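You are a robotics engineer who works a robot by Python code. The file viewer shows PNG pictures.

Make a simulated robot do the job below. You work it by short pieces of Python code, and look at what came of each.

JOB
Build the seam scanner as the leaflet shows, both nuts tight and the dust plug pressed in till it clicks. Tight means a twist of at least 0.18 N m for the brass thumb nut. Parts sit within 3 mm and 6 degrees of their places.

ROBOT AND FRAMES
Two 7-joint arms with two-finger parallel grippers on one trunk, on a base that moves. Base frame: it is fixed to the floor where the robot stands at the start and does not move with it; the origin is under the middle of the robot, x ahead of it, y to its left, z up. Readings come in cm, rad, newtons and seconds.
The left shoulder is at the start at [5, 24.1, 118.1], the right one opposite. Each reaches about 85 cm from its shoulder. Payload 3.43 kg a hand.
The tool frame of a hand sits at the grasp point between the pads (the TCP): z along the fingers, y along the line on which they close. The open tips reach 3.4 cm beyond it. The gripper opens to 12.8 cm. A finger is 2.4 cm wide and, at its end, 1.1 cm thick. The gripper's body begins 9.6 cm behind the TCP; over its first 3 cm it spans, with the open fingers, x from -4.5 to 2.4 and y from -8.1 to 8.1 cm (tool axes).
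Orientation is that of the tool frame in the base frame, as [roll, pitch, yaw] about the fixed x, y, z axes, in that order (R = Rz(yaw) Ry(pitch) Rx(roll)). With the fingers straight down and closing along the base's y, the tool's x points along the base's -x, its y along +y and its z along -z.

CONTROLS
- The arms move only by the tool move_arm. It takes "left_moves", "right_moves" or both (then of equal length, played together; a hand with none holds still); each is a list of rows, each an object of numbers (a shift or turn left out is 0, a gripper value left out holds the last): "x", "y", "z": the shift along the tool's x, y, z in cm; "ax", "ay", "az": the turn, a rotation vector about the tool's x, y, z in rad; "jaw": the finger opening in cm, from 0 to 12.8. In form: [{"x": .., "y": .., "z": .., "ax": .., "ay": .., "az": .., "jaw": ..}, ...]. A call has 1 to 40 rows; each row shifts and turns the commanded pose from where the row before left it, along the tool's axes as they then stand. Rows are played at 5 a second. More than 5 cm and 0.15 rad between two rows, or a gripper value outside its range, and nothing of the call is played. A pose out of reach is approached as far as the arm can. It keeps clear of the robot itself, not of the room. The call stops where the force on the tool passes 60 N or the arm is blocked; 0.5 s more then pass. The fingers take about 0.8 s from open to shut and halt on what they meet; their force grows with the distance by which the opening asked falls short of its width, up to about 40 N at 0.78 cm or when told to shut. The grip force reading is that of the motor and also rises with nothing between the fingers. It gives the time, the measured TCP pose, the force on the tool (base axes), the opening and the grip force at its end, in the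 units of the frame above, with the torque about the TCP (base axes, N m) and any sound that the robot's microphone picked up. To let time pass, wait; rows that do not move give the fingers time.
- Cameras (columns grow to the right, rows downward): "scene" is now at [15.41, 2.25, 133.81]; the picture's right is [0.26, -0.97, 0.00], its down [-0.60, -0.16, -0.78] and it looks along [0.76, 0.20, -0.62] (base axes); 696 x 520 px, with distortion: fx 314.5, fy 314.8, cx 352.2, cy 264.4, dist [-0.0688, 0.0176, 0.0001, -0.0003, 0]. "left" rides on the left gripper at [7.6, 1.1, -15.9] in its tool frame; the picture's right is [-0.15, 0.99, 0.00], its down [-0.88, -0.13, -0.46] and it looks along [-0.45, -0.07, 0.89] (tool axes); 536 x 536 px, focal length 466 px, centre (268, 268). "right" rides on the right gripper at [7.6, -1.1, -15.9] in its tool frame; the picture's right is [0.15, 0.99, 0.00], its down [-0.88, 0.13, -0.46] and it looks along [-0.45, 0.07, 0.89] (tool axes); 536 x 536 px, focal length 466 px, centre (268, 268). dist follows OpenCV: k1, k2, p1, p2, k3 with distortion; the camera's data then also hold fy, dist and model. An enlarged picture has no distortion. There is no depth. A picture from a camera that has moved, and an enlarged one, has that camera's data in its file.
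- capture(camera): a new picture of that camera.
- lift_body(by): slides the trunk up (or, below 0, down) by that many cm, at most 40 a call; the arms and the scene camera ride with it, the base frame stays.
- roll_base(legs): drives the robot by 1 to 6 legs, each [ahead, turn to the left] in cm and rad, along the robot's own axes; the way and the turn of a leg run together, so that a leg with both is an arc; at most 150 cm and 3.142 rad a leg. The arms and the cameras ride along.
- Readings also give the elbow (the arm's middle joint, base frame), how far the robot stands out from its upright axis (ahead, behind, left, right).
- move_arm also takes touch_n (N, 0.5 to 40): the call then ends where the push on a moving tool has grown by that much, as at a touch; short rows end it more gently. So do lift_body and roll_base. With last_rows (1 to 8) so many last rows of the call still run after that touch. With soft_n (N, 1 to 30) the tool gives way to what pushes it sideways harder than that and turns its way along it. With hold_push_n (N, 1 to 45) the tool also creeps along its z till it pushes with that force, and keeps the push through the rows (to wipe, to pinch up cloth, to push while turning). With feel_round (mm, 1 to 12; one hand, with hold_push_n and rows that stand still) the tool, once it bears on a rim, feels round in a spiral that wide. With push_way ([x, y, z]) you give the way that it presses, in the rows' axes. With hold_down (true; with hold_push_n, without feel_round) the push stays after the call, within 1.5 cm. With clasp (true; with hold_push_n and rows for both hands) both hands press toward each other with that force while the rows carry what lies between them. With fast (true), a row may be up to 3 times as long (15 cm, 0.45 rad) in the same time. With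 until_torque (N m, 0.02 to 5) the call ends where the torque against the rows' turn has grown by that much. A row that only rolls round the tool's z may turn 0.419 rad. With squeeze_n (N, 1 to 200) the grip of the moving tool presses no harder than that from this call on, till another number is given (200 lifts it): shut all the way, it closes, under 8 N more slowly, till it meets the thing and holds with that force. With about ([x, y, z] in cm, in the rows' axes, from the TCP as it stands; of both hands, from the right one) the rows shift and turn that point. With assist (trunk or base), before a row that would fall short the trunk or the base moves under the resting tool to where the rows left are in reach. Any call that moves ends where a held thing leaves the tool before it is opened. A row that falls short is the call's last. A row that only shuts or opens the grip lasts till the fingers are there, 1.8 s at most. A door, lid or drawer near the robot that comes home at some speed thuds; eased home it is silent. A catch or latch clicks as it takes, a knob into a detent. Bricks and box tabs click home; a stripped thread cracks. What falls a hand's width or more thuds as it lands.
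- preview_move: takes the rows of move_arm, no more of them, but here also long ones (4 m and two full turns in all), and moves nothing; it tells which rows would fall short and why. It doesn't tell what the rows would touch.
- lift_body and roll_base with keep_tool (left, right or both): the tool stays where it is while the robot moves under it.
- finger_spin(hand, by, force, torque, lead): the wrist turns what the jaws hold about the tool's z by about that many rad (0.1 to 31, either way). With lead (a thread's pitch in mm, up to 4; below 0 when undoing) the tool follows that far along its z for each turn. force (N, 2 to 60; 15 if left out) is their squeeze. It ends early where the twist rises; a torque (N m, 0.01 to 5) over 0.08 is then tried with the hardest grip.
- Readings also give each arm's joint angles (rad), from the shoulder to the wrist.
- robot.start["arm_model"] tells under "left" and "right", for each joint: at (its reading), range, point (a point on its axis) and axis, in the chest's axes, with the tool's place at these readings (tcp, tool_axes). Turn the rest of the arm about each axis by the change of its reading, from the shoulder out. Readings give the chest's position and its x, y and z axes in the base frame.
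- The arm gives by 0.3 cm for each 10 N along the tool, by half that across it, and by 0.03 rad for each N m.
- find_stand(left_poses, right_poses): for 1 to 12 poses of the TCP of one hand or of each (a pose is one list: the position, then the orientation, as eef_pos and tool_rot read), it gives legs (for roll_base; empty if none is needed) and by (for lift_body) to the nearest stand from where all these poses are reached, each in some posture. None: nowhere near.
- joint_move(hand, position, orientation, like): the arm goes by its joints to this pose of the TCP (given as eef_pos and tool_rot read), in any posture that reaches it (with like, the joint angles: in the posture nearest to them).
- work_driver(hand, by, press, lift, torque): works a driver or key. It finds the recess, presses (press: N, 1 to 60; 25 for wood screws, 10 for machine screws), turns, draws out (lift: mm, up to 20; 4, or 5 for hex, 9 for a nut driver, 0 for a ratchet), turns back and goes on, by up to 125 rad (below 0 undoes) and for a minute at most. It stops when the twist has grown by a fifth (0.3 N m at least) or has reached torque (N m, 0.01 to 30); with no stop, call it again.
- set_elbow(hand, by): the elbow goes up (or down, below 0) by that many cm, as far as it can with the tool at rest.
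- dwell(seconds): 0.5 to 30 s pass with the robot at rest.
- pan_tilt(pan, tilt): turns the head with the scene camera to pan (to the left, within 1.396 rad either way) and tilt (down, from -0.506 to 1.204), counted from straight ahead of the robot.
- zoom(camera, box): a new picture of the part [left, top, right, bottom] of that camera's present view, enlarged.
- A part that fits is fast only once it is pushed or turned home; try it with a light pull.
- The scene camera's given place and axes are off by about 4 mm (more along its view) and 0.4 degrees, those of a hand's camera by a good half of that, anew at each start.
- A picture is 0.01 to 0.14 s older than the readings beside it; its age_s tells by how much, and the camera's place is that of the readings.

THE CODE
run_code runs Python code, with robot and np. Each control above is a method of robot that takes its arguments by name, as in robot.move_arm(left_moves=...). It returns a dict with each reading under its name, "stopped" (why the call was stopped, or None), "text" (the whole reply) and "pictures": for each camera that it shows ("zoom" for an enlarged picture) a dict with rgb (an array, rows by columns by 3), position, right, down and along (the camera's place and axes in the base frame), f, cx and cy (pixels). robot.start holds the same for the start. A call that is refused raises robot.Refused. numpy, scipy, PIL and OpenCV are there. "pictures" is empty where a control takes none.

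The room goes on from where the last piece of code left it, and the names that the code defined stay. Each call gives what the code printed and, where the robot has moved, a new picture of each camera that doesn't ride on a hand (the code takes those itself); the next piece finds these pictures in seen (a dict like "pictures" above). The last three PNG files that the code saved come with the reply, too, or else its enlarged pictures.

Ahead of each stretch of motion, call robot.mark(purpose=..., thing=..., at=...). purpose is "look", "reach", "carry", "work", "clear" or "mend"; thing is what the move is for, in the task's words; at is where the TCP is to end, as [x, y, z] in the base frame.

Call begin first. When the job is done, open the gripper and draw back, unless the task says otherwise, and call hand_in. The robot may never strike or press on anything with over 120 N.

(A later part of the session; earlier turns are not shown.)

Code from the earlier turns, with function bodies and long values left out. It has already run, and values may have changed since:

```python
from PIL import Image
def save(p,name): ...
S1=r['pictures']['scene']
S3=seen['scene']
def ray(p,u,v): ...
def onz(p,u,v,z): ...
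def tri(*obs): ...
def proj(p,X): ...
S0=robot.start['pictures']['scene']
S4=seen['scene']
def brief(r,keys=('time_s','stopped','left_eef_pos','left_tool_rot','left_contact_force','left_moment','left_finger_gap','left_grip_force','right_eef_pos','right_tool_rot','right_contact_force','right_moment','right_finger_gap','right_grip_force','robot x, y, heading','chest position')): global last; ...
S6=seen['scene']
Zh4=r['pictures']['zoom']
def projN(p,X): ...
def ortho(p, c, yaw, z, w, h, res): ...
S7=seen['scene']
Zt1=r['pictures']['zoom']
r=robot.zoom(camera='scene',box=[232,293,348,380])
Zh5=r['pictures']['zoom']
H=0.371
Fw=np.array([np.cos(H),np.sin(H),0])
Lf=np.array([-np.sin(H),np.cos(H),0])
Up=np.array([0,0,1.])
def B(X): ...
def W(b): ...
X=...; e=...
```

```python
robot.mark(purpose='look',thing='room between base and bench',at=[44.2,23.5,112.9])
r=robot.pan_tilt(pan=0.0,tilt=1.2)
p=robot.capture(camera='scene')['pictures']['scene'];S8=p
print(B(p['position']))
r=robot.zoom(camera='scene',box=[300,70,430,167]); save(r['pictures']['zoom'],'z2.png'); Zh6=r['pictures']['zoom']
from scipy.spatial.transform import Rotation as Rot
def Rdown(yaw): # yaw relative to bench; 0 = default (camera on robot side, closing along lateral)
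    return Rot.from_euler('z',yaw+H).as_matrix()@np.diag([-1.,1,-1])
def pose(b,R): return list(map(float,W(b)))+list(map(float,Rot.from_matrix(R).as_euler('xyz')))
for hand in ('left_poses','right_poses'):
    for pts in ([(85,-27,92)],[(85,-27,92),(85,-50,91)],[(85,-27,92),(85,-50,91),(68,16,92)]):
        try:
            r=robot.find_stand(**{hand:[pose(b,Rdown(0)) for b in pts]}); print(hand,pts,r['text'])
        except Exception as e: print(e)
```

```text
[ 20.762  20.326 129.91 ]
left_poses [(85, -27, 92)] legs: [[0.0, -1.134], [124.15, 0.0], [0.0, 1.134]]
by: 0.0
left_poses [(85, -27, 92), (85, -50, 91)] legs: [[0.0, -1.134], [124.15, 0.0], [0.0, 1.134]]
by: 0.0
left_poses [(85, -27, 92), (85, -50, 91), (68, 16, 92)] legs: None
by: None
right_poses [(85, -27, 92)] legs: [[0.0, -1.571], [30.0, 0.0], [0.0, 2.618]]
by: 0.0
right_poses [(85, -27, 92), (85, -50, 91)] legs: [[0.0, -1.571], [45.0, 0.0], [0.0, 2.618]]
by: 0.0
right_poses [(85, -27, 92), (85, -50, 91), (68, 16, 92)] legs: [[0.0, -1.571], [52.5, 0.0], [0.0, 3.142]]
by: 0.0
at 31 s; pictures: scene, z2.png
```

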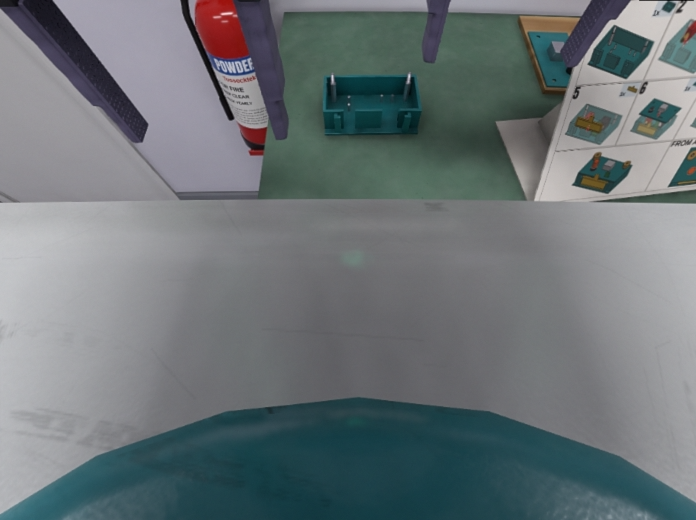

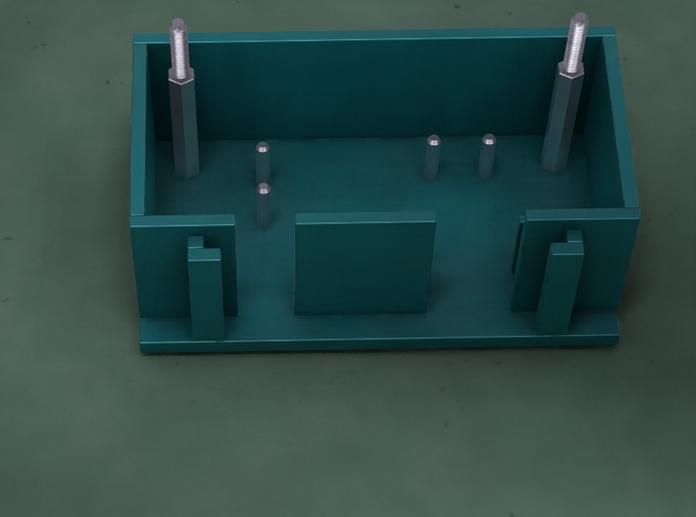

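```python
X,e=tri((S6,397,221),(Zt1,326,62));print('leaf TL',B(X),e)
X,e=tri((S6,174,29),(S3,623,121));print('shelf FL',B(X),e)
X,e=tri((S7,606,319),(S0,562,319),(S1,222,311),(S4,481,242));print('leaf FR',B(X),e)
r=robot.zoom(camera='scene',box=[490,5,630,110]); save(r['pictures']['zoom'],'z1.png'); Zt2=r['pictures']['zoom']
Image.fromarray(ortho(Zt2,W((85,-25,0)),H,88,30,35,0.05)).save('o.png')
AM=robot.start['arm_model']
def fk(hand,q):
    m=AM[hand];R=np.eye(3);t=np.zeros(3);pts=[];axs=[]
    for i in range(7):
        a=np.array(m['axis'][i]);a=a/np.linalg.norm(a);p=np.array(m['point'][i])
        pts.append(R@p+t);axs.append(R@a)
        th=q[i]-m['at'][i]
        K=np.array([[0,-a[2],a[1]],[a[2],0,-a[0]],[-a[1],a[0],0]])
        Ri=np.eye(3)+np.sin(th)*K+(1-np.cos(th))*K@K
        t=R@(p-Ri@p)+t;R=R@Ri
    return R@np.array(m['tcp'])+t,R@np.array(m['tool_axes']).T,np.array(pts),np.array(axs)
print(fk('right',np.zeros(7)))
for pts in ([(92,-27,92)],[(95,-27,92)],[(98,-27,92)],[(98,-10,92)],[(92,-10,92)],[(95,-10,92)]):
    r=robot.find_stand(right_poses=[pose(b,Rdown(0)) for b in pts]); print(pts,r['text'])
```

```text
leaf TL [ 62.547  -8.035 111.961] [0.075, 0.075]
shelf FL [ 70.093  25.951 141.452] [0.159, 0.159]
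leaf FR [ 53.146 -52.246  85.333] [0.103, 0.295, 0.224, 0.07]
(array([  4.991, -24.112, -84.6  ]), array([[-1., -0.,  0.],
       [-0.,  1.,  0.],
       [-0.,  0., -1.]]), array([[  5.   , -17.67 ,   0.   ],
       [  5.   , -24.11 ,   0.   ],
       [  4.996, -24.108,  -9.303],
       [  6.996, -24.115, -31.006],
       [  4.996, -24.112, -40.606],
       [  4.997, -24.112, -61.   ],
       [  4.998, -24.111, -66.5  ]]), array([[ 0., -1.,  0.],
       [-1.,  0.,  0.],
       [-0.,  0., -1.],
       [-0., -1., -0.],
       [-0.,  0., -1.],
       [-0., -1., -0.],
       [ 0.,  0., -1.]]))
[(92, -27, 92)] legs: None
by: None
[(95, -27, 92)] legs: None
by: None
[(98, -27, 92)] legs: None
by: None
[(98, -10, 92)] legs: None
by: None
[(92, -10, 92)] legs: None
by: None
[(95, -10, 92)] legs: None
by: None
at 31 s; pictures: scene, z1.png, o.png
```

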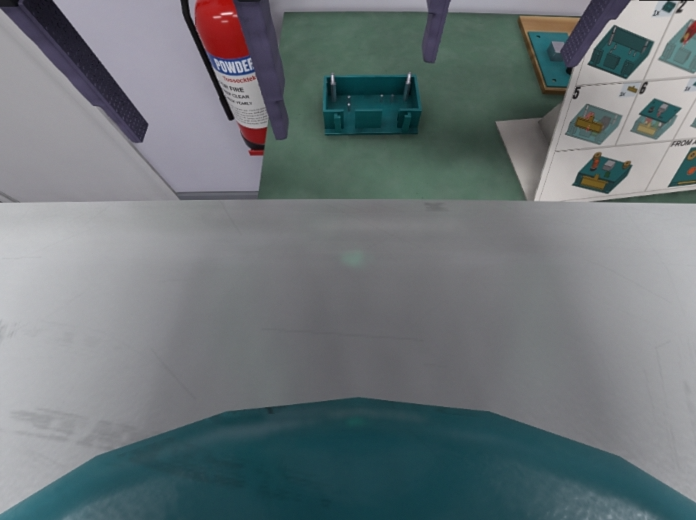

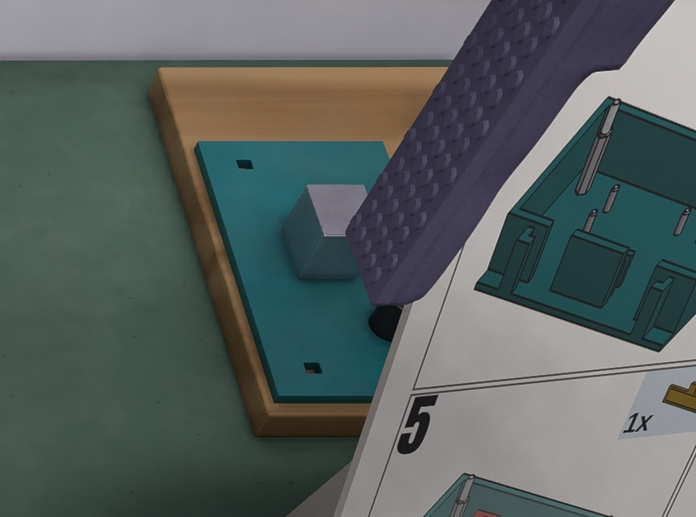

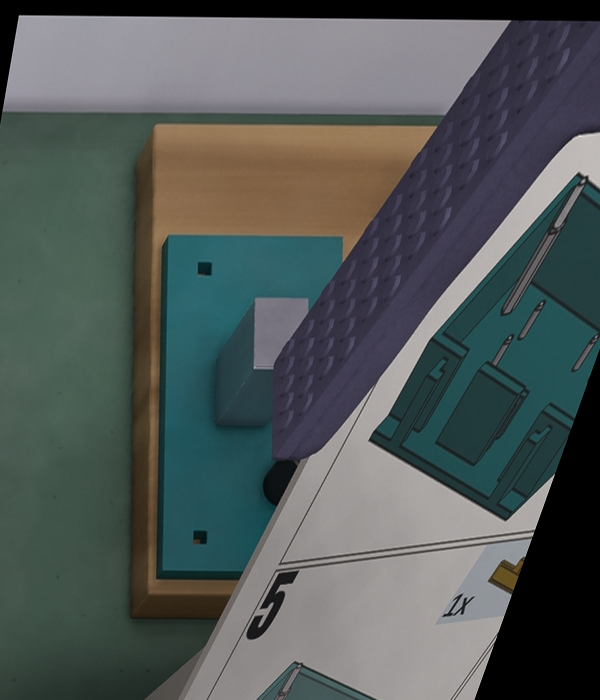

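```python
from scipy.spatial.transform import Slerp
from scipy.ndimage import gaussian_filter1d
RB=Rot.from_euler('z',H).as_matrix()   # bench axes -> world
def Rb(psi,tilt=0.,tdir=None):
    """tool rotation in bench axes. psi (deg): way the hand camera looks; tilt (deg): fingers lean toward tdir (deg)"""
    R=Rot.from_euler('z',np.radians(psi)).as_matrix()@np.diag([-1.,1,-1])
    if tilt:
        a=np.radians(psi if tdir is None else tdir)
        R=Rot.from_rotvec(np.radians(tilt)*np.array([np.sin(a),-np.cos(a),0])).as_matrix()@R
    return R
def cur(hand='right',r=None):
    r=r or last
    return B(r[hand+'_eef_pos']),RB.T@Rot.from_euler('xyz',r[hand+'_tool_rot']).as_matrix()
def plan(wps,hand='right',v=4.0,w=0.13,smooth=0.6,start=None,ease=True):
    p0,R0=start or cur(hand)
    P=[p0]+[np.array(x[0],float) for x in wps];Rs=[R0]
    for x in wps: Rs.append(x[1] if x[1] is not None else Rs[-1])
    s=[0]
    for i in range(1,len(P)):
        s.append(s[-1]+max(np.linalg.norm(P[i]-P[i-1])/v,Rot.from_matrix(Rs[i-1].T@Rs[i]).magnitude()/w,1e-3))
    s=np.array(s);L=s[-1]
    g=np.linspace(0,L,600);PP=np.stack([np.interp(g,s,np.array(P)[:,k]) for k in range(3)],1)
    if len(P)>2 and smooth>0:
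        n=599;E=np.vstack([2*PP[0]-PP[n:0:-1],PP,2*PP[-1]-PP[-2::-1]])
        PP=gaussian_filter1d(E,min(smooth/L*600,100),axis=0)[n:n+600]
    N=int(np.ceil(L))+(2 if ease and L>1 else 0);N=max(N,1)
    sp=np.ones(N)
    if ease and L>1:
        for k,f in enumerate((0.33,0.67)):
            sp[k]=min(sp[k],f);sp[-1-k]=min(sp[-1-k],f)
    t=np.clip(np.cumsum(sp)/sp.sum()*L,0,L)
    sl=Slerp(s,Rot.from_matrix(np.array(Rs)))
    return [(p0,R0)]+[(np.array([np.interp(x,g,PP[:,k]) for k in range(3)]),sl(x).as_matrix()) for x in t]
def torows(path,jaw=None,jawfrom=0):
    rows=[]
    for i in range(1,len(path)):
        (p0,R0),(p1,R1)=path[i-1],path[i]
        d=R0.T@(p1-p0);a=Rot.from_matrix(R0.T@R1).as_rotvec()
        row=dict(zip(('x','y','z','ax','ay','az'),map(float,np.r_[d,a])))
        if jaw is not None and i-1>=jawfrom: row['jaw']=float(jaw)
        rows.append(row)
    return rows
def st(r=None,hand='right'):
    global last
    if r is not None: last=r
    r=last;p,R=cur(hand)
    psi=np.degrees(np.arctan2(-R[1,0],-R[0,0]))
    print(f"t={r['time_s']} stop={r['stopped']} {hand} p={p.round(2)} psi={psi:.2f} z={R[:,2].round(3)} F={B(r[hand+'_contact_force']).round(1)} M={B(r[hand+'_moment']).round(2)} gap={r[hand+'_finger_gap']} grip={r[hand+'_grip_force']}")
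    xy=r['robot x, y, heading']
    print('   q=',np.degrees(r[hand+'_joint angles']).round(0),'elbow',B(r[hand+'_elbow']).round(1),'chest',B(r['chest position']).round(1),'head',round(np.degrees(xy[2]-H),1))
    ex=[l for l in r['text'].split('\n') if l.split(':')[0] not in robot.start]
    if ex: print('   >>',ex)
def go(wps,hand='right',jaw=None,jawfrom=0,v=4.0,w=0.13,smooth=0.6,still=0,ease=True,**kw):
    rows=torows(plan(wps,hand,v,w,smooth,ease=ease),jaw,jawfrom)+[{} for _ in range(still)]
    assert len(rows)<=40,len(rows)
    r=robot.move_arm(**{hand+'_moves':rows},**kw);st(r,hand);return r
def prev(wps,hand='right',**kw):
    r=robot.preview_move(**{hand+'_moves':torows(plan(wps,hand,**kw))});print(r['text']);return r
def mark(purpose,thing,b): robot.mark(purpose=purpose,thing=thing,at=[round(float(x),1) for x in W(b)])
def cap(cam='right',name=None):
    p=robot.capture(camera=cam)['pictures'][cam]
    if name: save(p,name)
    return p
def zoom(cam,box,name=None):
    p=robot.zoom(camera=cam,box=[int(round(x)) for x in box])['pictures']['zoom']
    if name: save(p,name)
    return p
st()
wp=[((67,3,106),Rb(-65,30))]
r=prev(wp);print({k:v for k,v in r.items() if k!='text'})
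```

```text
t=29.1 stop=None right p=[ 49.76   5.89 112.85] psi=-0.54 z=[ 0.001 -0.    -1.   ] F=[-0.2 -0.5 -0.5] M=[ 0.   -0.02  0.  ] gap=12.8 grip=0.1
   q= [  99.   33.  -68.  100.  -76.  115. -108.] elbow [ 39.4 -19.3 123.2] chest [  8.   20.4 118.2] head -0.5
every row is in reach
{'stopped': None, 'every row is in reach': '', 'pictures': {}}
at 31 s; pictures: scene
```

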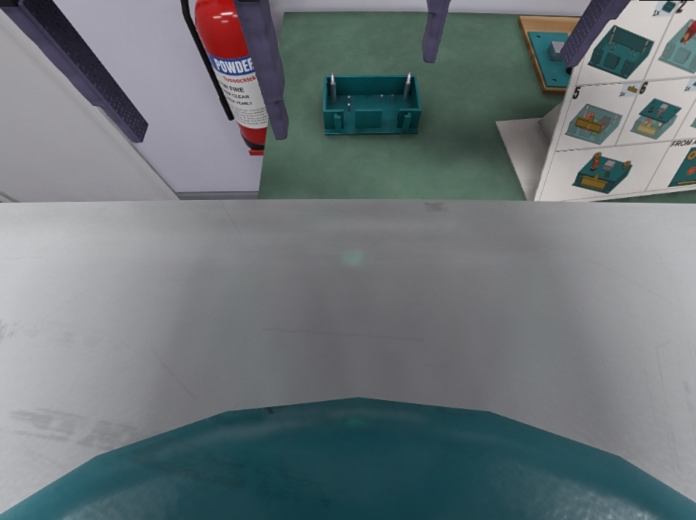

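```python
mark('look','parts on the board behind the leaflet',(67,3,106))
go([((54,5.5,111),Rb(-65,0))])
C1=cap('right','c1.png')
go([((67,3,106),Rb(-65,30))])
C2=cap('right','c2.png')
```

```text
t=33.1 stop=None right p=[ 53.93   5.5  110.93] psi=-64.84 z=[-0.005 -0.002 -1.   ] F=[-0.9 -0.4 -1. ] M=[-0.   -0.01 -0.02] gap=12.8 grip=0.1
   q= [112.  33. -90.  92. -71. 101. -55.] elbow [ 38.1 -19.  128.5] chest [  8.   20.4 118.1] head -0.5
   >> ["right joints allow a turn about the tool's z of: [4.363, -2.094]"]
t=34.9 stop=None right p=[ 66.94   2.82 106.06] psi=-65.64 z=[ 0.208 -0.452 -0.867] F=[-0.7 -0.2  0.1] M=[-0.    0.02  0.  ] gap=12.8 grip=0.0
   q= [ 109.   13. -106.   68.  -95.  100.  -64.] elbow [ 41.9  -8.8 127.8] chest [  8.2  20.3 118.3] head -0.5
   >> ["right joints allow a turn about the tool's z of: [4.189, -1.745]"]
at 35 s; pictures: scene, c1.png, c2.png
```

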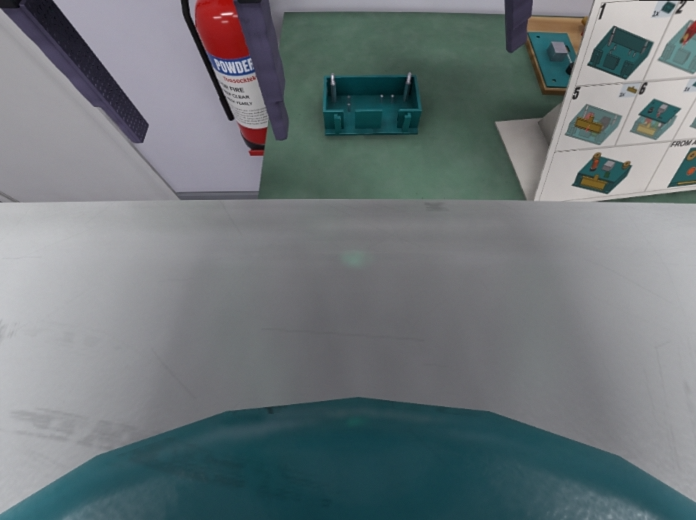

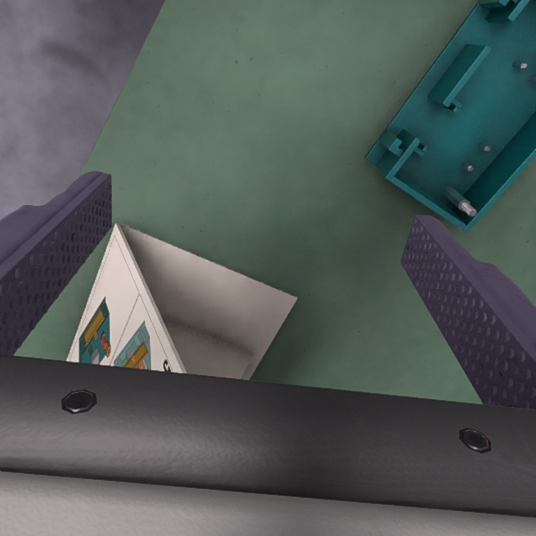

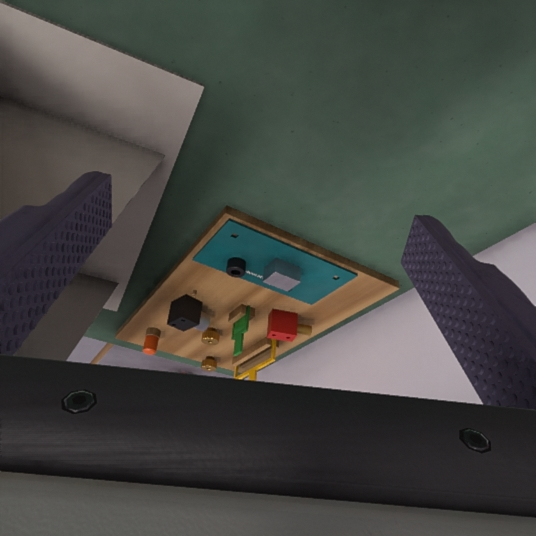

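```python
Zp1=zoom('right',[110,190,330,410]); 
Zp2=zoom('right',[125,275,235,385]); Zp3=zoom('right',[210,280,320,390])
def saver(p,name,s=1.5):
    im=Image.fromarray(p['rgb'][::-1,::-1].copy()); im.resize((int(im.width*s),int(im.height*s)),Image.LANCZOS).save(name)
saver(Zp2,'z2.png');saver(Zp3,'z3.png')
X,e=tri((Zt2,244,163),(C2,336,277));print('lid hole far',B(X),e)
X,e=tri((Zt2,312,367),(C2,234,236));print('lid hole near',B(X),e)
Image.fromarray(ortho(Zp1,W((85,-38,0)),H,87.7,45,30,0.05)).save('o.png')
```

```text
lid hole far [ 88.484 -19.626  87.84 ] [0.586, 0.586]
lid hole near [ 75.275 -19.543  87.921] [0.402, 0.402]
at 35 s; pictures: z2.png, z3.png, o.png
```

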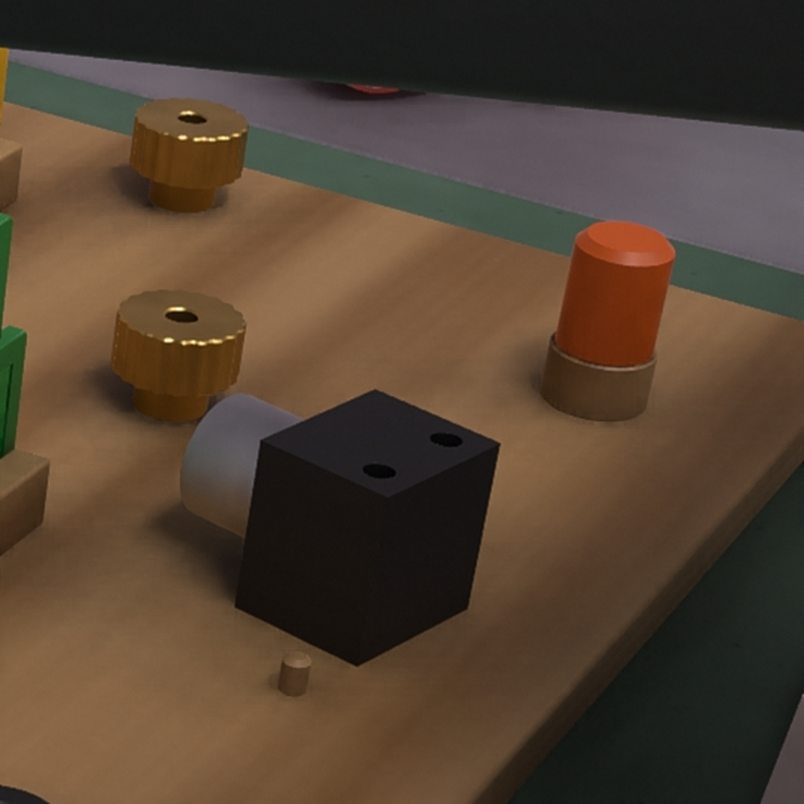

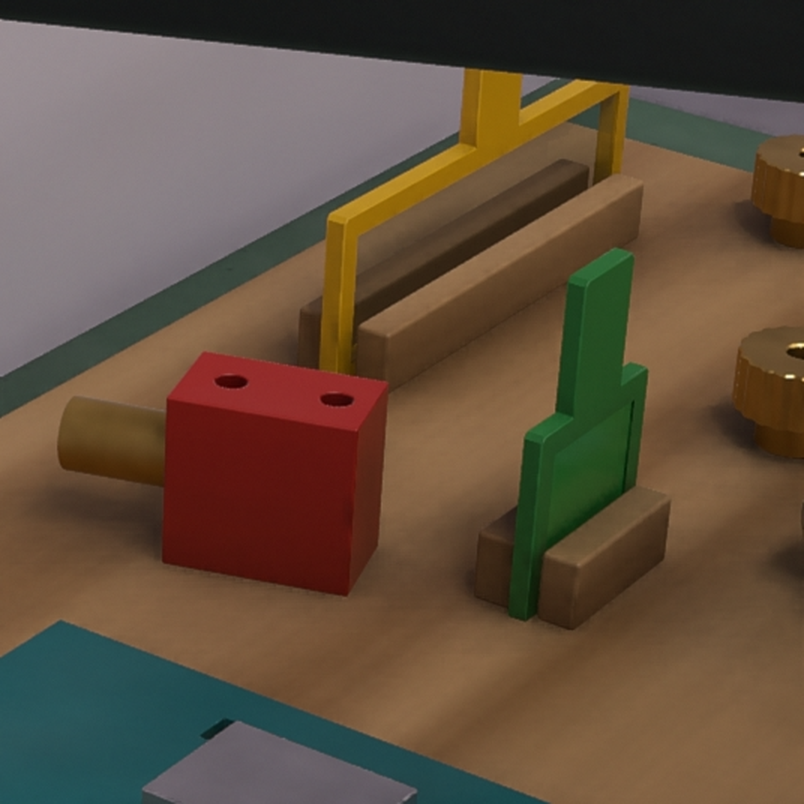

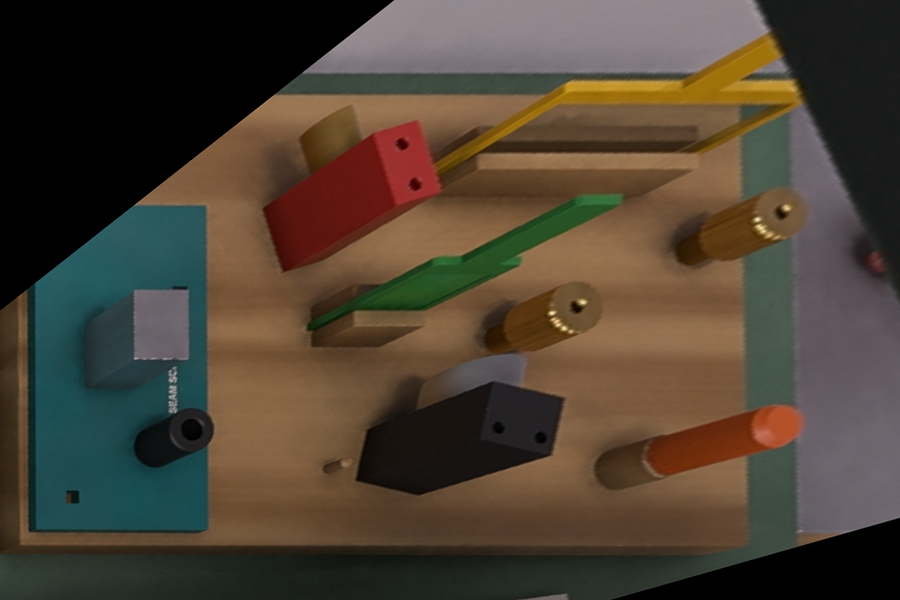

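```python
print(S4['position'],S0['position'],B(S8['position']))
for z in (0,25):
    print(z,[ (B(onz(C1,u,v,z))-np.array([8,20.4,0])).round(0) for u,v in ((0,0),(165,0),(0,210),(80,170))])
    print(z,[ onz(S4,u,v,z).round(0) for u,v in ((0,519),(350,519),(695,519))])
Cl=cap('left')
for z in (0,25): print(z,[ (B(onz(Cl,u,v,z))-np.array([8,20.4,0])).round(0) for u,v in ((0,0),(268,0),(535,0))])
def standof(r):
    legs=r['legs']
    if legs is None: return None
    x,y,h=last['robot x, y, heading']
    for a,t in legs: h+=t; x+=a*np.cos(h); y+=a*np.sin(h)
    return B((x,y,0))[:2].round(1),round(np.degrees(h-H)),r['by']
for f in (68,72,76,80,84,88):
    r=robot.find_stand(right_poses=[pose((f,-22,95),Rdown(0))],left_poses=[pose((f,26,95),Rdown(0))]); print(f,standof(r))
for f in (72,76,80,84,88,90):
    r=robot.find_stand(right_poses=[pose((f,-4,95),Rdown(0))]); print(f,standof(r))
```

```text
[ 15.15   0.01 132.7 ] [ 15.41   2.25 133.81] [ 20.762  20.326 129.91 ]
0 [array([-15., -39.,   0.]), array([ 17., -17.,   0.]), array([  2., -90.,   0.]), array([ 17., -66.,   0.])]
0 [array([ 23., 120.,   0.]), array([25.,  1.,  0.]), array([  23., -117.,    0.])]
25 [array([ -4., -33.,  25.]), array([ 22., -15.,  25.]), array([ 10., -74.,  25.]), array([ 22., -55.,  25.])]
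25 [array([21., 98., 25.]), array([23.,  1., 25.]), array([ 21., -95.,  25.])]
0 [array([ 11., -47.,   0.]), array([21., 16.,  0.]), array([31., 78.,  0.])]
25 [array([ 14., -34.,  25.]), array([22., 15., 25.]), array([30., 65., 25.])]
68 (array([7.9, 5.8]), 0, 0.0)
72 None
76 None
80 None
84 None
88 None
72 (array([ 8.1, 20.8]), 30, 0.0)
76 (array([ 8.1, 20.8]), 60, 0.0)
80 (array([ 8. , 13.3]), 60, 0.0)
84 (array([ 8. , 13.3]), 60, 0.0)
88 (array([ 8. , 13.3]), 60, 0.0)
90 (array([68.5, 72.8]), 15, 0.0)
at 35 s; pictures: scene
```

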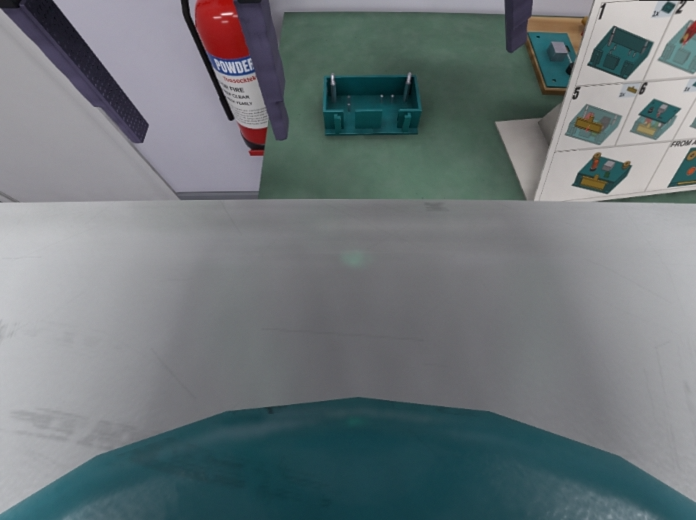

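```python
def chestT(c,hd): return np.array(c,float),Rot.from_euler('z',np.radians(hd)).as_matrix()
def jac(hand,q):
    p,R,pts,axs=fk(hand,q)
    return p,R,pts,np.vstack([np.cross(axs,p-pts).T/100,axs.T])
def track(q,path,ch,hand='right',n=4,Wt=np.ones(7)):
    c,Rc=ch;q=np.array(q,float);out=[]
    for p,R in path:
        pt=Rc.T@(p-c);Rt=Rc.T@R
        for k in range(n*3):
            p0,R0,pts,J=jac(hand,q)
            e=np.r_[(pt-p0)/100,Rot.from_matrix(Rt@R0.T).as_rotvec()]
            JW=J*Wt
            q+=(0.3 if k<n*2 else 1)*Wt*(JW.T@np.linalg.solve(JW@JW.T+1e-5*np.eye(6),e))
        p0,R0,pts,J=jac(hand,q)
        out.append((q.copy(),Rc@pts[3]+c,Rc@pts[5]+c,np.linalg.norm(pt-p0)))
    return out
ch=chestT((8,20.4,118.15),-0.5)
q0=robot.start['right_joint angles']
pa=plan([((54,5.5,111),Rb(-65,0))],start=(np.array([49.76,5.89,112.85]),Rb(-0.5)))
o=track(q0,pa,ch);print(np.degrees(o[-1][0]).round(),o[-1][1])
pa=plan([((67,3,106),Rb(-65,30))],start=pa[-1])
o=track(np.radians([112,33,-90,92,-71,101,-55]),pa,ch);print(np.degrees(o[-1][0]).round(),o[-1][1])
ch=chestT((15,-16.3,122.9),60)
s=(np.array([59.7,26,110.8]),Rb(-5,30))
for psi in (-163,17):
    pa=plan([((70,10,103),Rb(psi*.4,0)),((84,-10,102),Rb(psi,0)),((89,-32,100),Rb(psi,0)),((89,-32,92),None)],start=s)
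    for (p,R),(q,e,w_,err) in list(zip(pa,track(last['right_joint angles'],pa,ch)))[::3]: print(p.round(),np.degrees(q).round(),e.round(),round(err,2))
```

```text
[100.  31. -74.  92. -80. 111. -52.] [ 39.568 -18.506 123.684]
[ 109.   12. -106.   68.  -95.  100.  -65.] [ 41.988  -8.698 127.551]
[ 60.  26. 111.] [ 109.   13. -106.   69.  -95.  100.  -64.] [ 57.  -1. 132.] 0.0
[ 62.  22. 109.] [ 108.   22. -105.   74.  -92.   99.  -53.] [ 61.  -4. 132.] 0.0
[ 65.  17. 106.] [ 106.   36. -104.   81.  -88.   96.  -38.] [ 65. -10. 130.] 0.0
[ 69.  12. 104.] [ 104.   51. -102.   87.  -84.   91.  -26.] [ 68. -17. 128.] 0.0
[ 72.   7. 103.] [ 104.   61. -103.   90.  -83.   89.  -12.] [ 69. -23. 127.] 0.0
[ 75.   2. 103.] [ 105.   68. -104.   91.  -84.   90.    4.] [ 69. -27. 126.] 0.0
[ 78.  -2. 102.] [ 106.   75. -104.   91.  -86.   91.   19.] [ 69. -30. 125.] 0.0
[ 82.  -7. 102.] [ 107.   81. -105.   88.  -87.   92.   33.] [ 68. -33. 124.] 0.0
[ 85. -13. 102.] [ 108.   88. -104.   85.  -90.   94.   40.] [ 67. -37. 123.] 0.0
[ 87. -24. 101.] [ 109.  101. -102.   81.  -94.   96.   24.] [ 63. -42. 121.] 0.0
[ 89. -32.  96.] [ 108.  106. -107.   73.  -95.   89.   11.] [ 62. -44. 120.] 0.0
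[ 60.  26. 111.] [ 109.   13. -106.   69.  -95.  100.  -64.] [ 57.  -1. 132.] 0.0
[ 64.  20. 108.] [ 108.   32. -104.   83.  -91.   94.  -71.] [ 64.  -9. 131.] 0.0
[ 70.  10. 103.] [ 104.   55. -102.   88.  -83.   89.  -94.] [ 69. -20. 127.] 0.0
[ 76.   1. 103.] [ 105.   71. -103.   91.  -85.   91. -112.] [ 69. -28. 126.] 0.0
[ 83.  -9. 102.] [ 106.   84. -103.   86.  -88.   93. -134.] [ 68. -35. 124.] 0.0
[ 86. -20. 101.] [ 108.   97. -102.   84.  -93.   95. -150.] [ 64. -41. 122.] 0.0
[ 89. -31.  99.] [ 107.  105. -101.   75.  -96.   94. -167.] [ 62. -44. 121.] 0.0
[ 89. -32.  92.] [ 106.  105. -114.   72.  -91.   81. -169.] [ 62. -44. 120.] 0.0
at 35 s; pictures: none, as the robot has not moved
```

```python
mark('reach','laser (stand that reaches parts and housing)',(59.7,26,110.8))
r=robot.roll_base(legs=[[0,1.579],[-48.8,0],[0,-0.524]]);st(r);print(r['stands out'],r['robot x, y, heading'])
r=robot.pan_tilt(pan=-0.5,tilt=0.8)
```

```text
t=43.3 stop=None right p=[ 52.3   11.77 105.94] psi=-6.96 z=[ 0.494 -0.054 -0.868] F=[-0.3 -1.  -0.1] M=[-0.02 -0.   -0.01] gap=12.8 grip=0.1
   q= [ 109.   13. -106.   69.  -95.  100.  -64.] elbow [ 49.4 -15.5 127.5] chest [  6.8 -29.4 118.3] head 58.4
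[67.0, 28.0, 48.6, 36.1] [17.11, -24.85, 1.39]
at 45 s; pictures: scene
```

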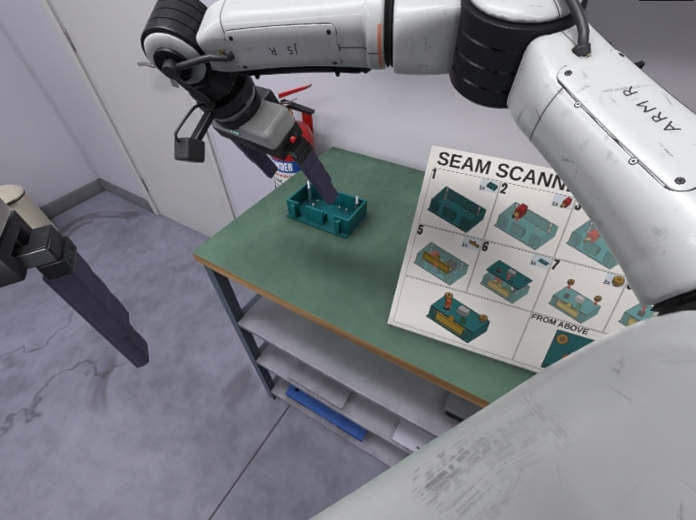

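```python
def zoomat(cam,p,b,half,name=None,full=None):
    u,v=proj(p,W(b));h,w=p['rgb'].shape[:2]
    hx=half*(w/h)
    u=np.clip(u,hx,w-hx);v=np.clip(v,half,h-half)
    return zoom(cam,[u-hx,v-half,u+hx,v+half],name)
c=cap();Hh1=zoomat('right',c,(68,16.3,89),125)
r=robot.roll_base(legs=[[15.5,0]]);st(r)
r=robot.lift_body(by=4.5);st(r)
c=cap();Hh2=zoomat('right',c,(68,16.3,89),135)
saver(Hh1,'z1.png');saver(Hh2,'z2.png')
```

```text
t=46.4 stop=None right p=[ 60.34  24.79 105.76] psi=-7.07 z=[ 0.494 -0.055 -0.868] F=[ 0.1 -0.   1.4] M=[-0.03 -0.02 -0.02] gap=12.8 grip=0.0
   q= [ 109.   13. -106.   69.  -95.  100.  -64.] elbow [ 57.4  -2.9 127.5] chest [ 14.8 -16.3 118.2] head 58.4
t=47.5 stop=None right p=[ 60.42  24.91 110.31] psi=-7.07 z=[ 0.494 -0.055 -0.868] F=[-0.4  0.5  0.2] M=[-0.01  0.    0.  ] gap=12.8 grip=0.0
   q= [ 109.   13. -107.   69.  -95.   99.  -64.] elbow [ 57.7  -2.5 132.2] chest [ 14.8 -16.  122.7] head 58.4
at 48 s; pictures: scene, z1.png, z2.png
```

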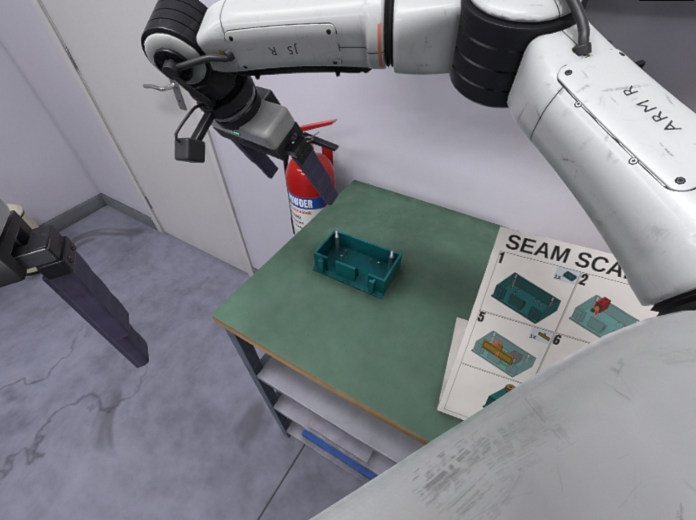

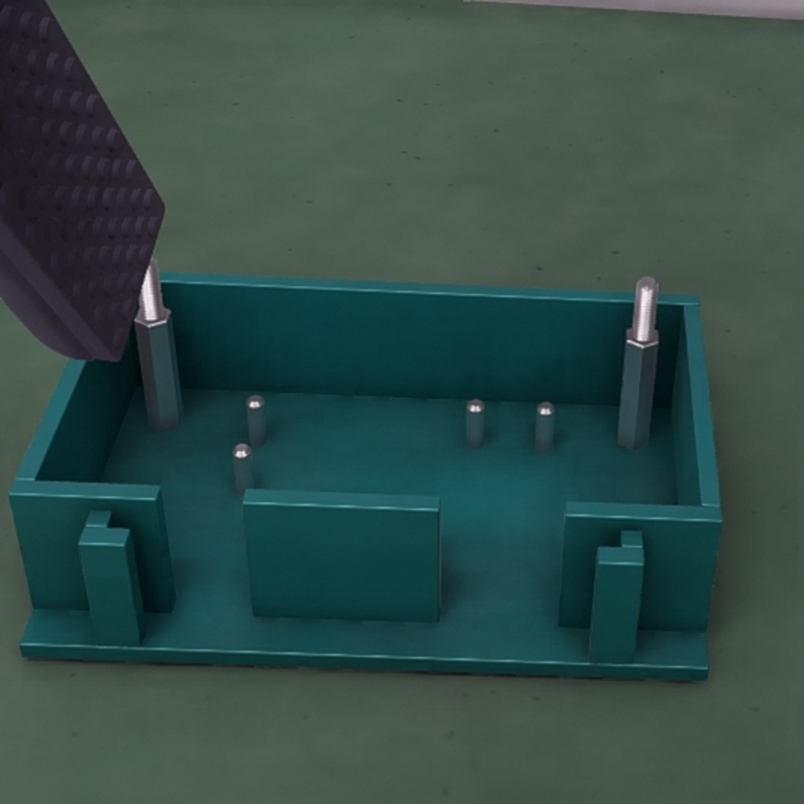

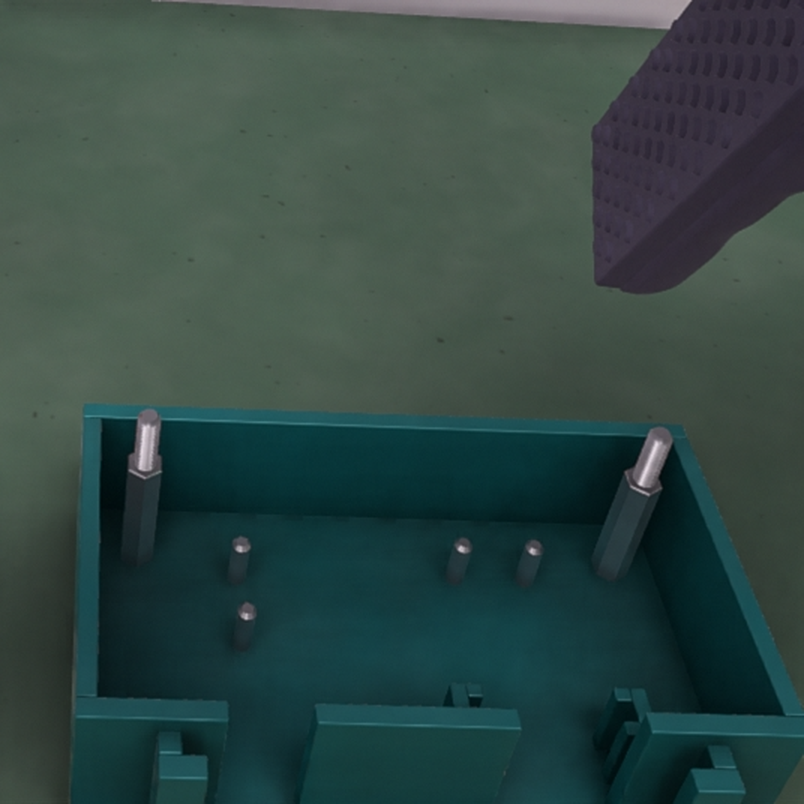

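```python
S9=seen['scene'];Zh7=zoomat('scene',S9,(68,16.3,89),45)
mark('reach','laser',(89,-32,92))
go([((67,16,100),Rb(-40))])
Hh3=cap();Hh3a=zoomat('right',Hh3,(68,20.5,89),110);Hh3b=zoomat('right',Hh3,(68,12,89),110)
saver(Hh3,'z1.png');saver(Hh3a,'z2.png');saver(Hh3b,'z3.png')
```

```text
t=49.5 stop=None right p=[ 67.3   15.98 100.06] psi=-40.14 z=[-0.001  0.004 -1.   ] F=[-0.5 -0.2 -0.8] M=[0.02 0.02 0.02] gap=12.8 grip=0.1
   q= [  97.   41. -100.   77.  -83.   86.  -47.] elbow [ 67.1 -14.1 125.3] chest [ 14.8 -16.1 122.7] head 58.4
   >> ["right joints allow a turn about the tool's z of: [3.84, -2.094]"]
at 50 s; pictures: scene, z1.png, z2.png, z3.png
```

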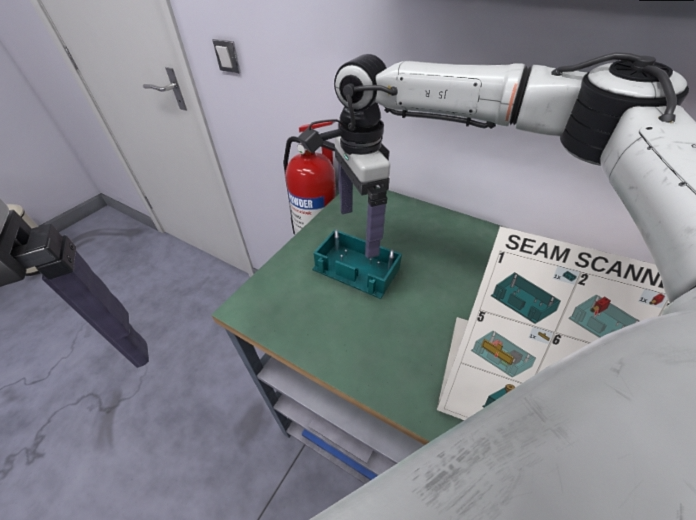

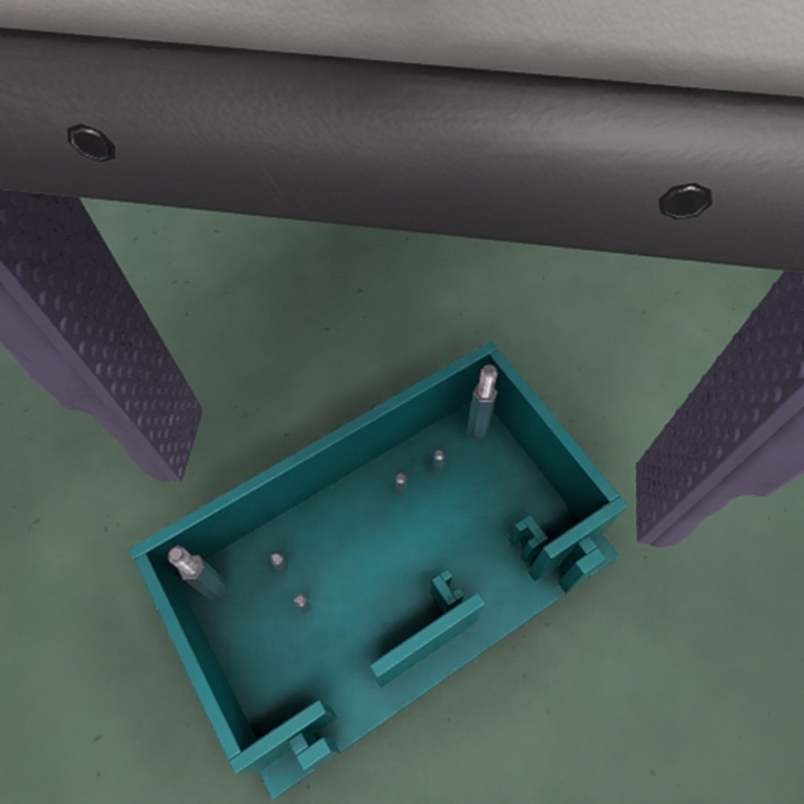

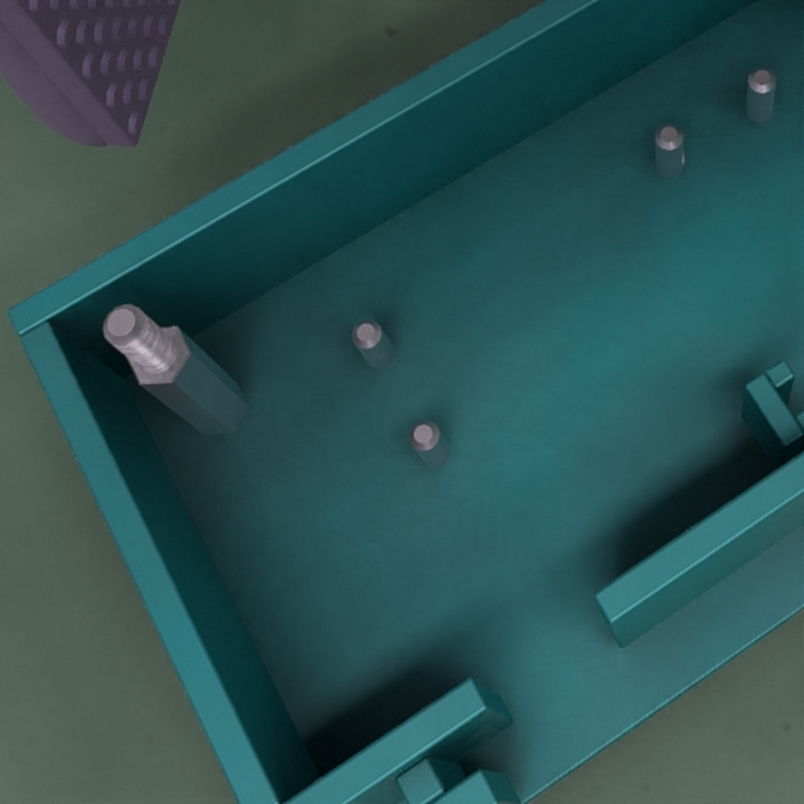

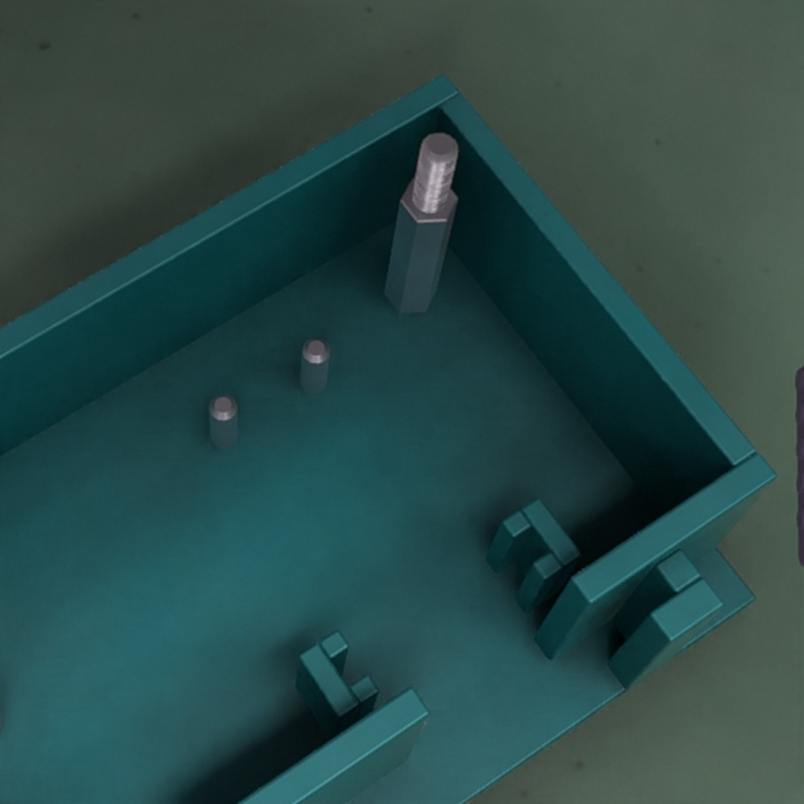

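```python
def tag(p,hand='right'):
    p['tool']=cur(hand);return p
for p in (Hh3,Hh3a,Hh3b): tag(p)
_cap,_zoom=cap,zoom
def cap(cam='right',name=None): return tag(_cap(cam,name))
def zoom(cam,box,name=None): return tag(_zoom(cam,box,name))
go([((69,15,100),Rb(-102))])
Hh4=cap();Hh4a=zoomat('right',Hh4,(68,20.5,89),120);Hh4b=zoomat('right',Hh4,(68,12,89),110)
go([((71,14,100),Rb(-163))])
Hh5=cap();Hh5a=zoomat('right',Hh5,(68,20.5,89),110);Hh5b=zoomat('right',Hh5,(68,12,89),110)
saver(Hh4a,'z1.png');saver(Hh4b,'z2.png')
```

```text
t=52.2 stop=None right p=[ 68.84  14.96 100.07] psi=-102.08 z=[ 0.003 -0.001 -1.   ] F=[-0.8  0.4  0.2] M=[ 0.    0.01 -0.01] gap=12.8 grip=0.1
   q= [  99.   43. -102.   77.  -83.   85.   13.] elbow [ 67.1 -14.9 126.1] chest [ 14.8 -16.  122.7] head 58.4
   >> ["right joints allow a turn about the tool's z of: [2.793, -3.142]"]
t=54.6 stop=None right p=[ 70.85  14.12 100.02] psi=-162.81 z=[-0.004 -0.008 -1.   ] F=[0.3 0.4 0. ] M=[-0.03  0.03 -0.01] gap=12.8 grip=0.0
   q= [ 100.   44. -105.   74.  -81.   85.   70.] elbow [ 67.6 -15.2 126.5] chest [ 14.7 -16.2 122.8] head 58.4
   >> ["right joints allow a turn about the tool's z of: [1.745, -4.189]"]
at 55 s; pictures: scene, z1.png, z2.png
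```

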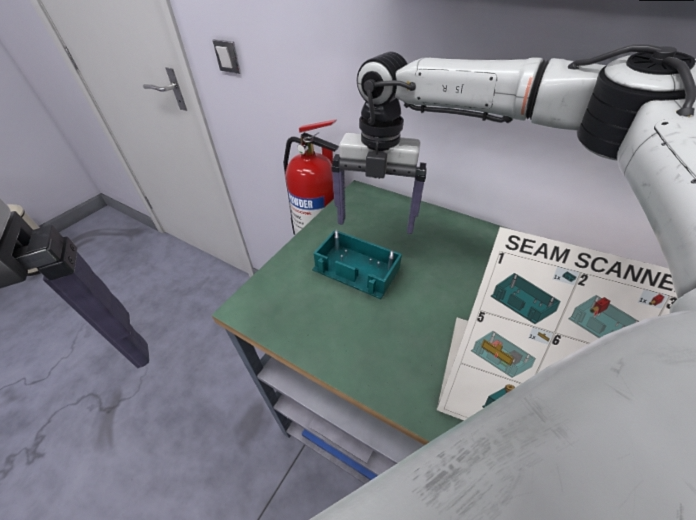

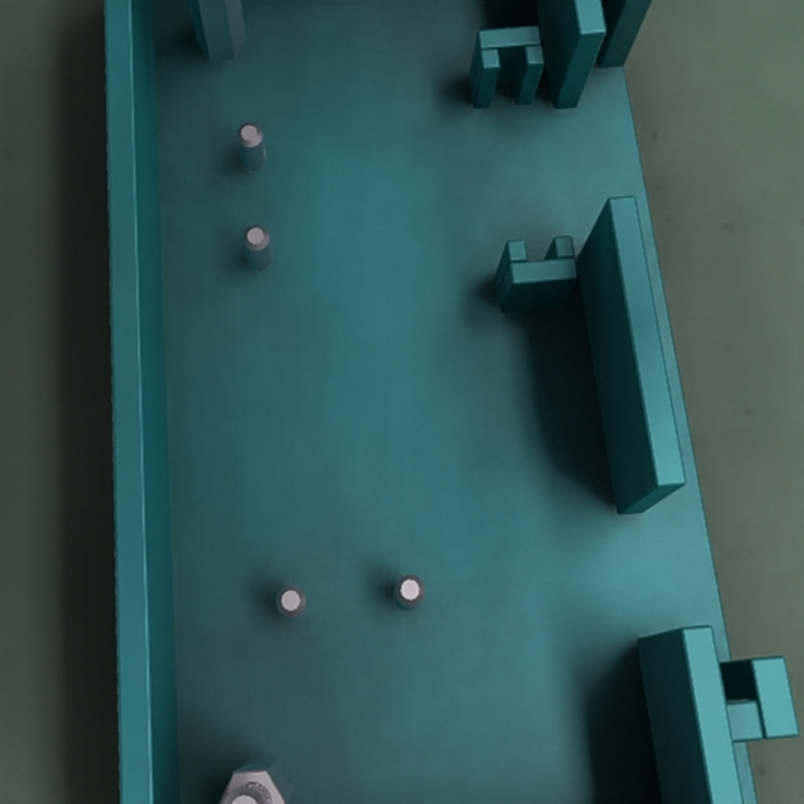

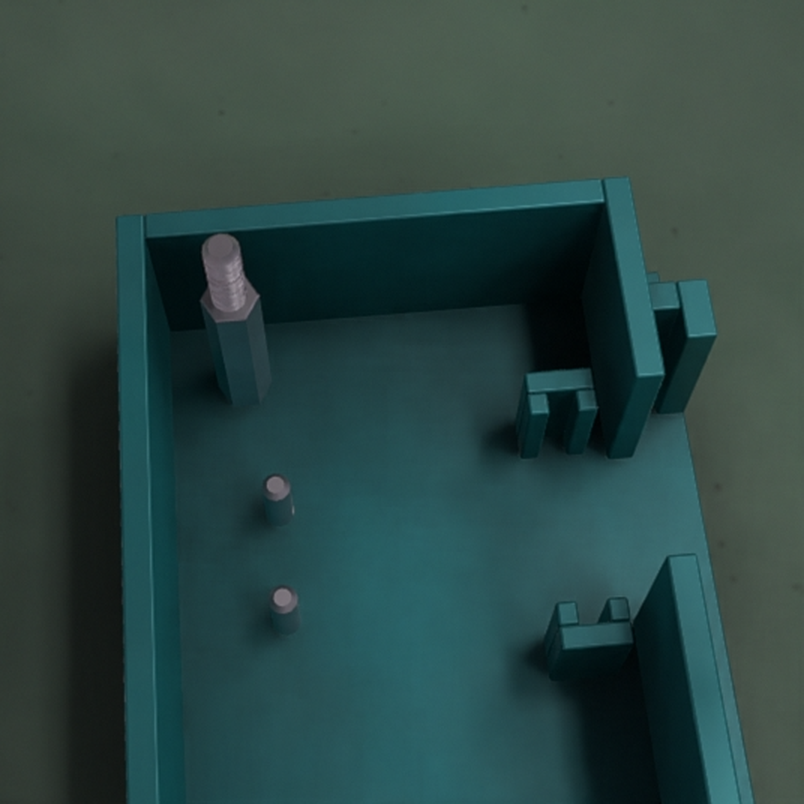

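```python
saver(Hh5a,'z3.png');saver(Hh5b,'z4.png')
for p in (Hh3,Hh4,Hh5):
    t,R=p['tool'];print(R.T@(B(p['position'])-t),[(R.T@B(p[k])).round(4).tolist() for k in ('right','down','along')])
print({k:v for k,v in Hh5a.items() if k!='rgb'},Hh5a['rgb'].shape)
```

```text
[  7.555  -1.185 -15.911] [[0.1482, 0.989, 0.0013], [-0.8805, 0.1325, -0.4552], [-0.4503, 0.0663, 0.8904]]
[  7.688  -1.086 -16.023] [[0.1482, 0.989, 0.0009], [-0.8797, 0.1323, -0.4567], [-0.4517, 0.067, 0.8896]]
[  7.7    -1.125 -15.904] [[0.1466, 0.9893, -0.0008], [-0.8816, 0.1302, -0.4536], [-0.4486, 0.0671, 0.8912]]
{'position': array([ 66.25,  44.66, 115.87]), 'right': array([ 0.73 , -0.684,  0.006]), 'down': array([-0.609, -0.646,  0.46 ]), 'along': array([-0.31 , -0.339, -0.888]), 'f': 1134.1, 'cx': 560.4, 'cy': 494.6, 'age_s': 0.046, 'tool': (array([ 70.851,  14.124, 100.02 ]), array([[ 0.955,  0.296, -0.004],
       [ 0.296, -0.955, -0.008],
       [-0.006,  0.007, -1.   ]]))} (536, 536, 3)
at 55 s; pictures: z3.png, z4.png
```

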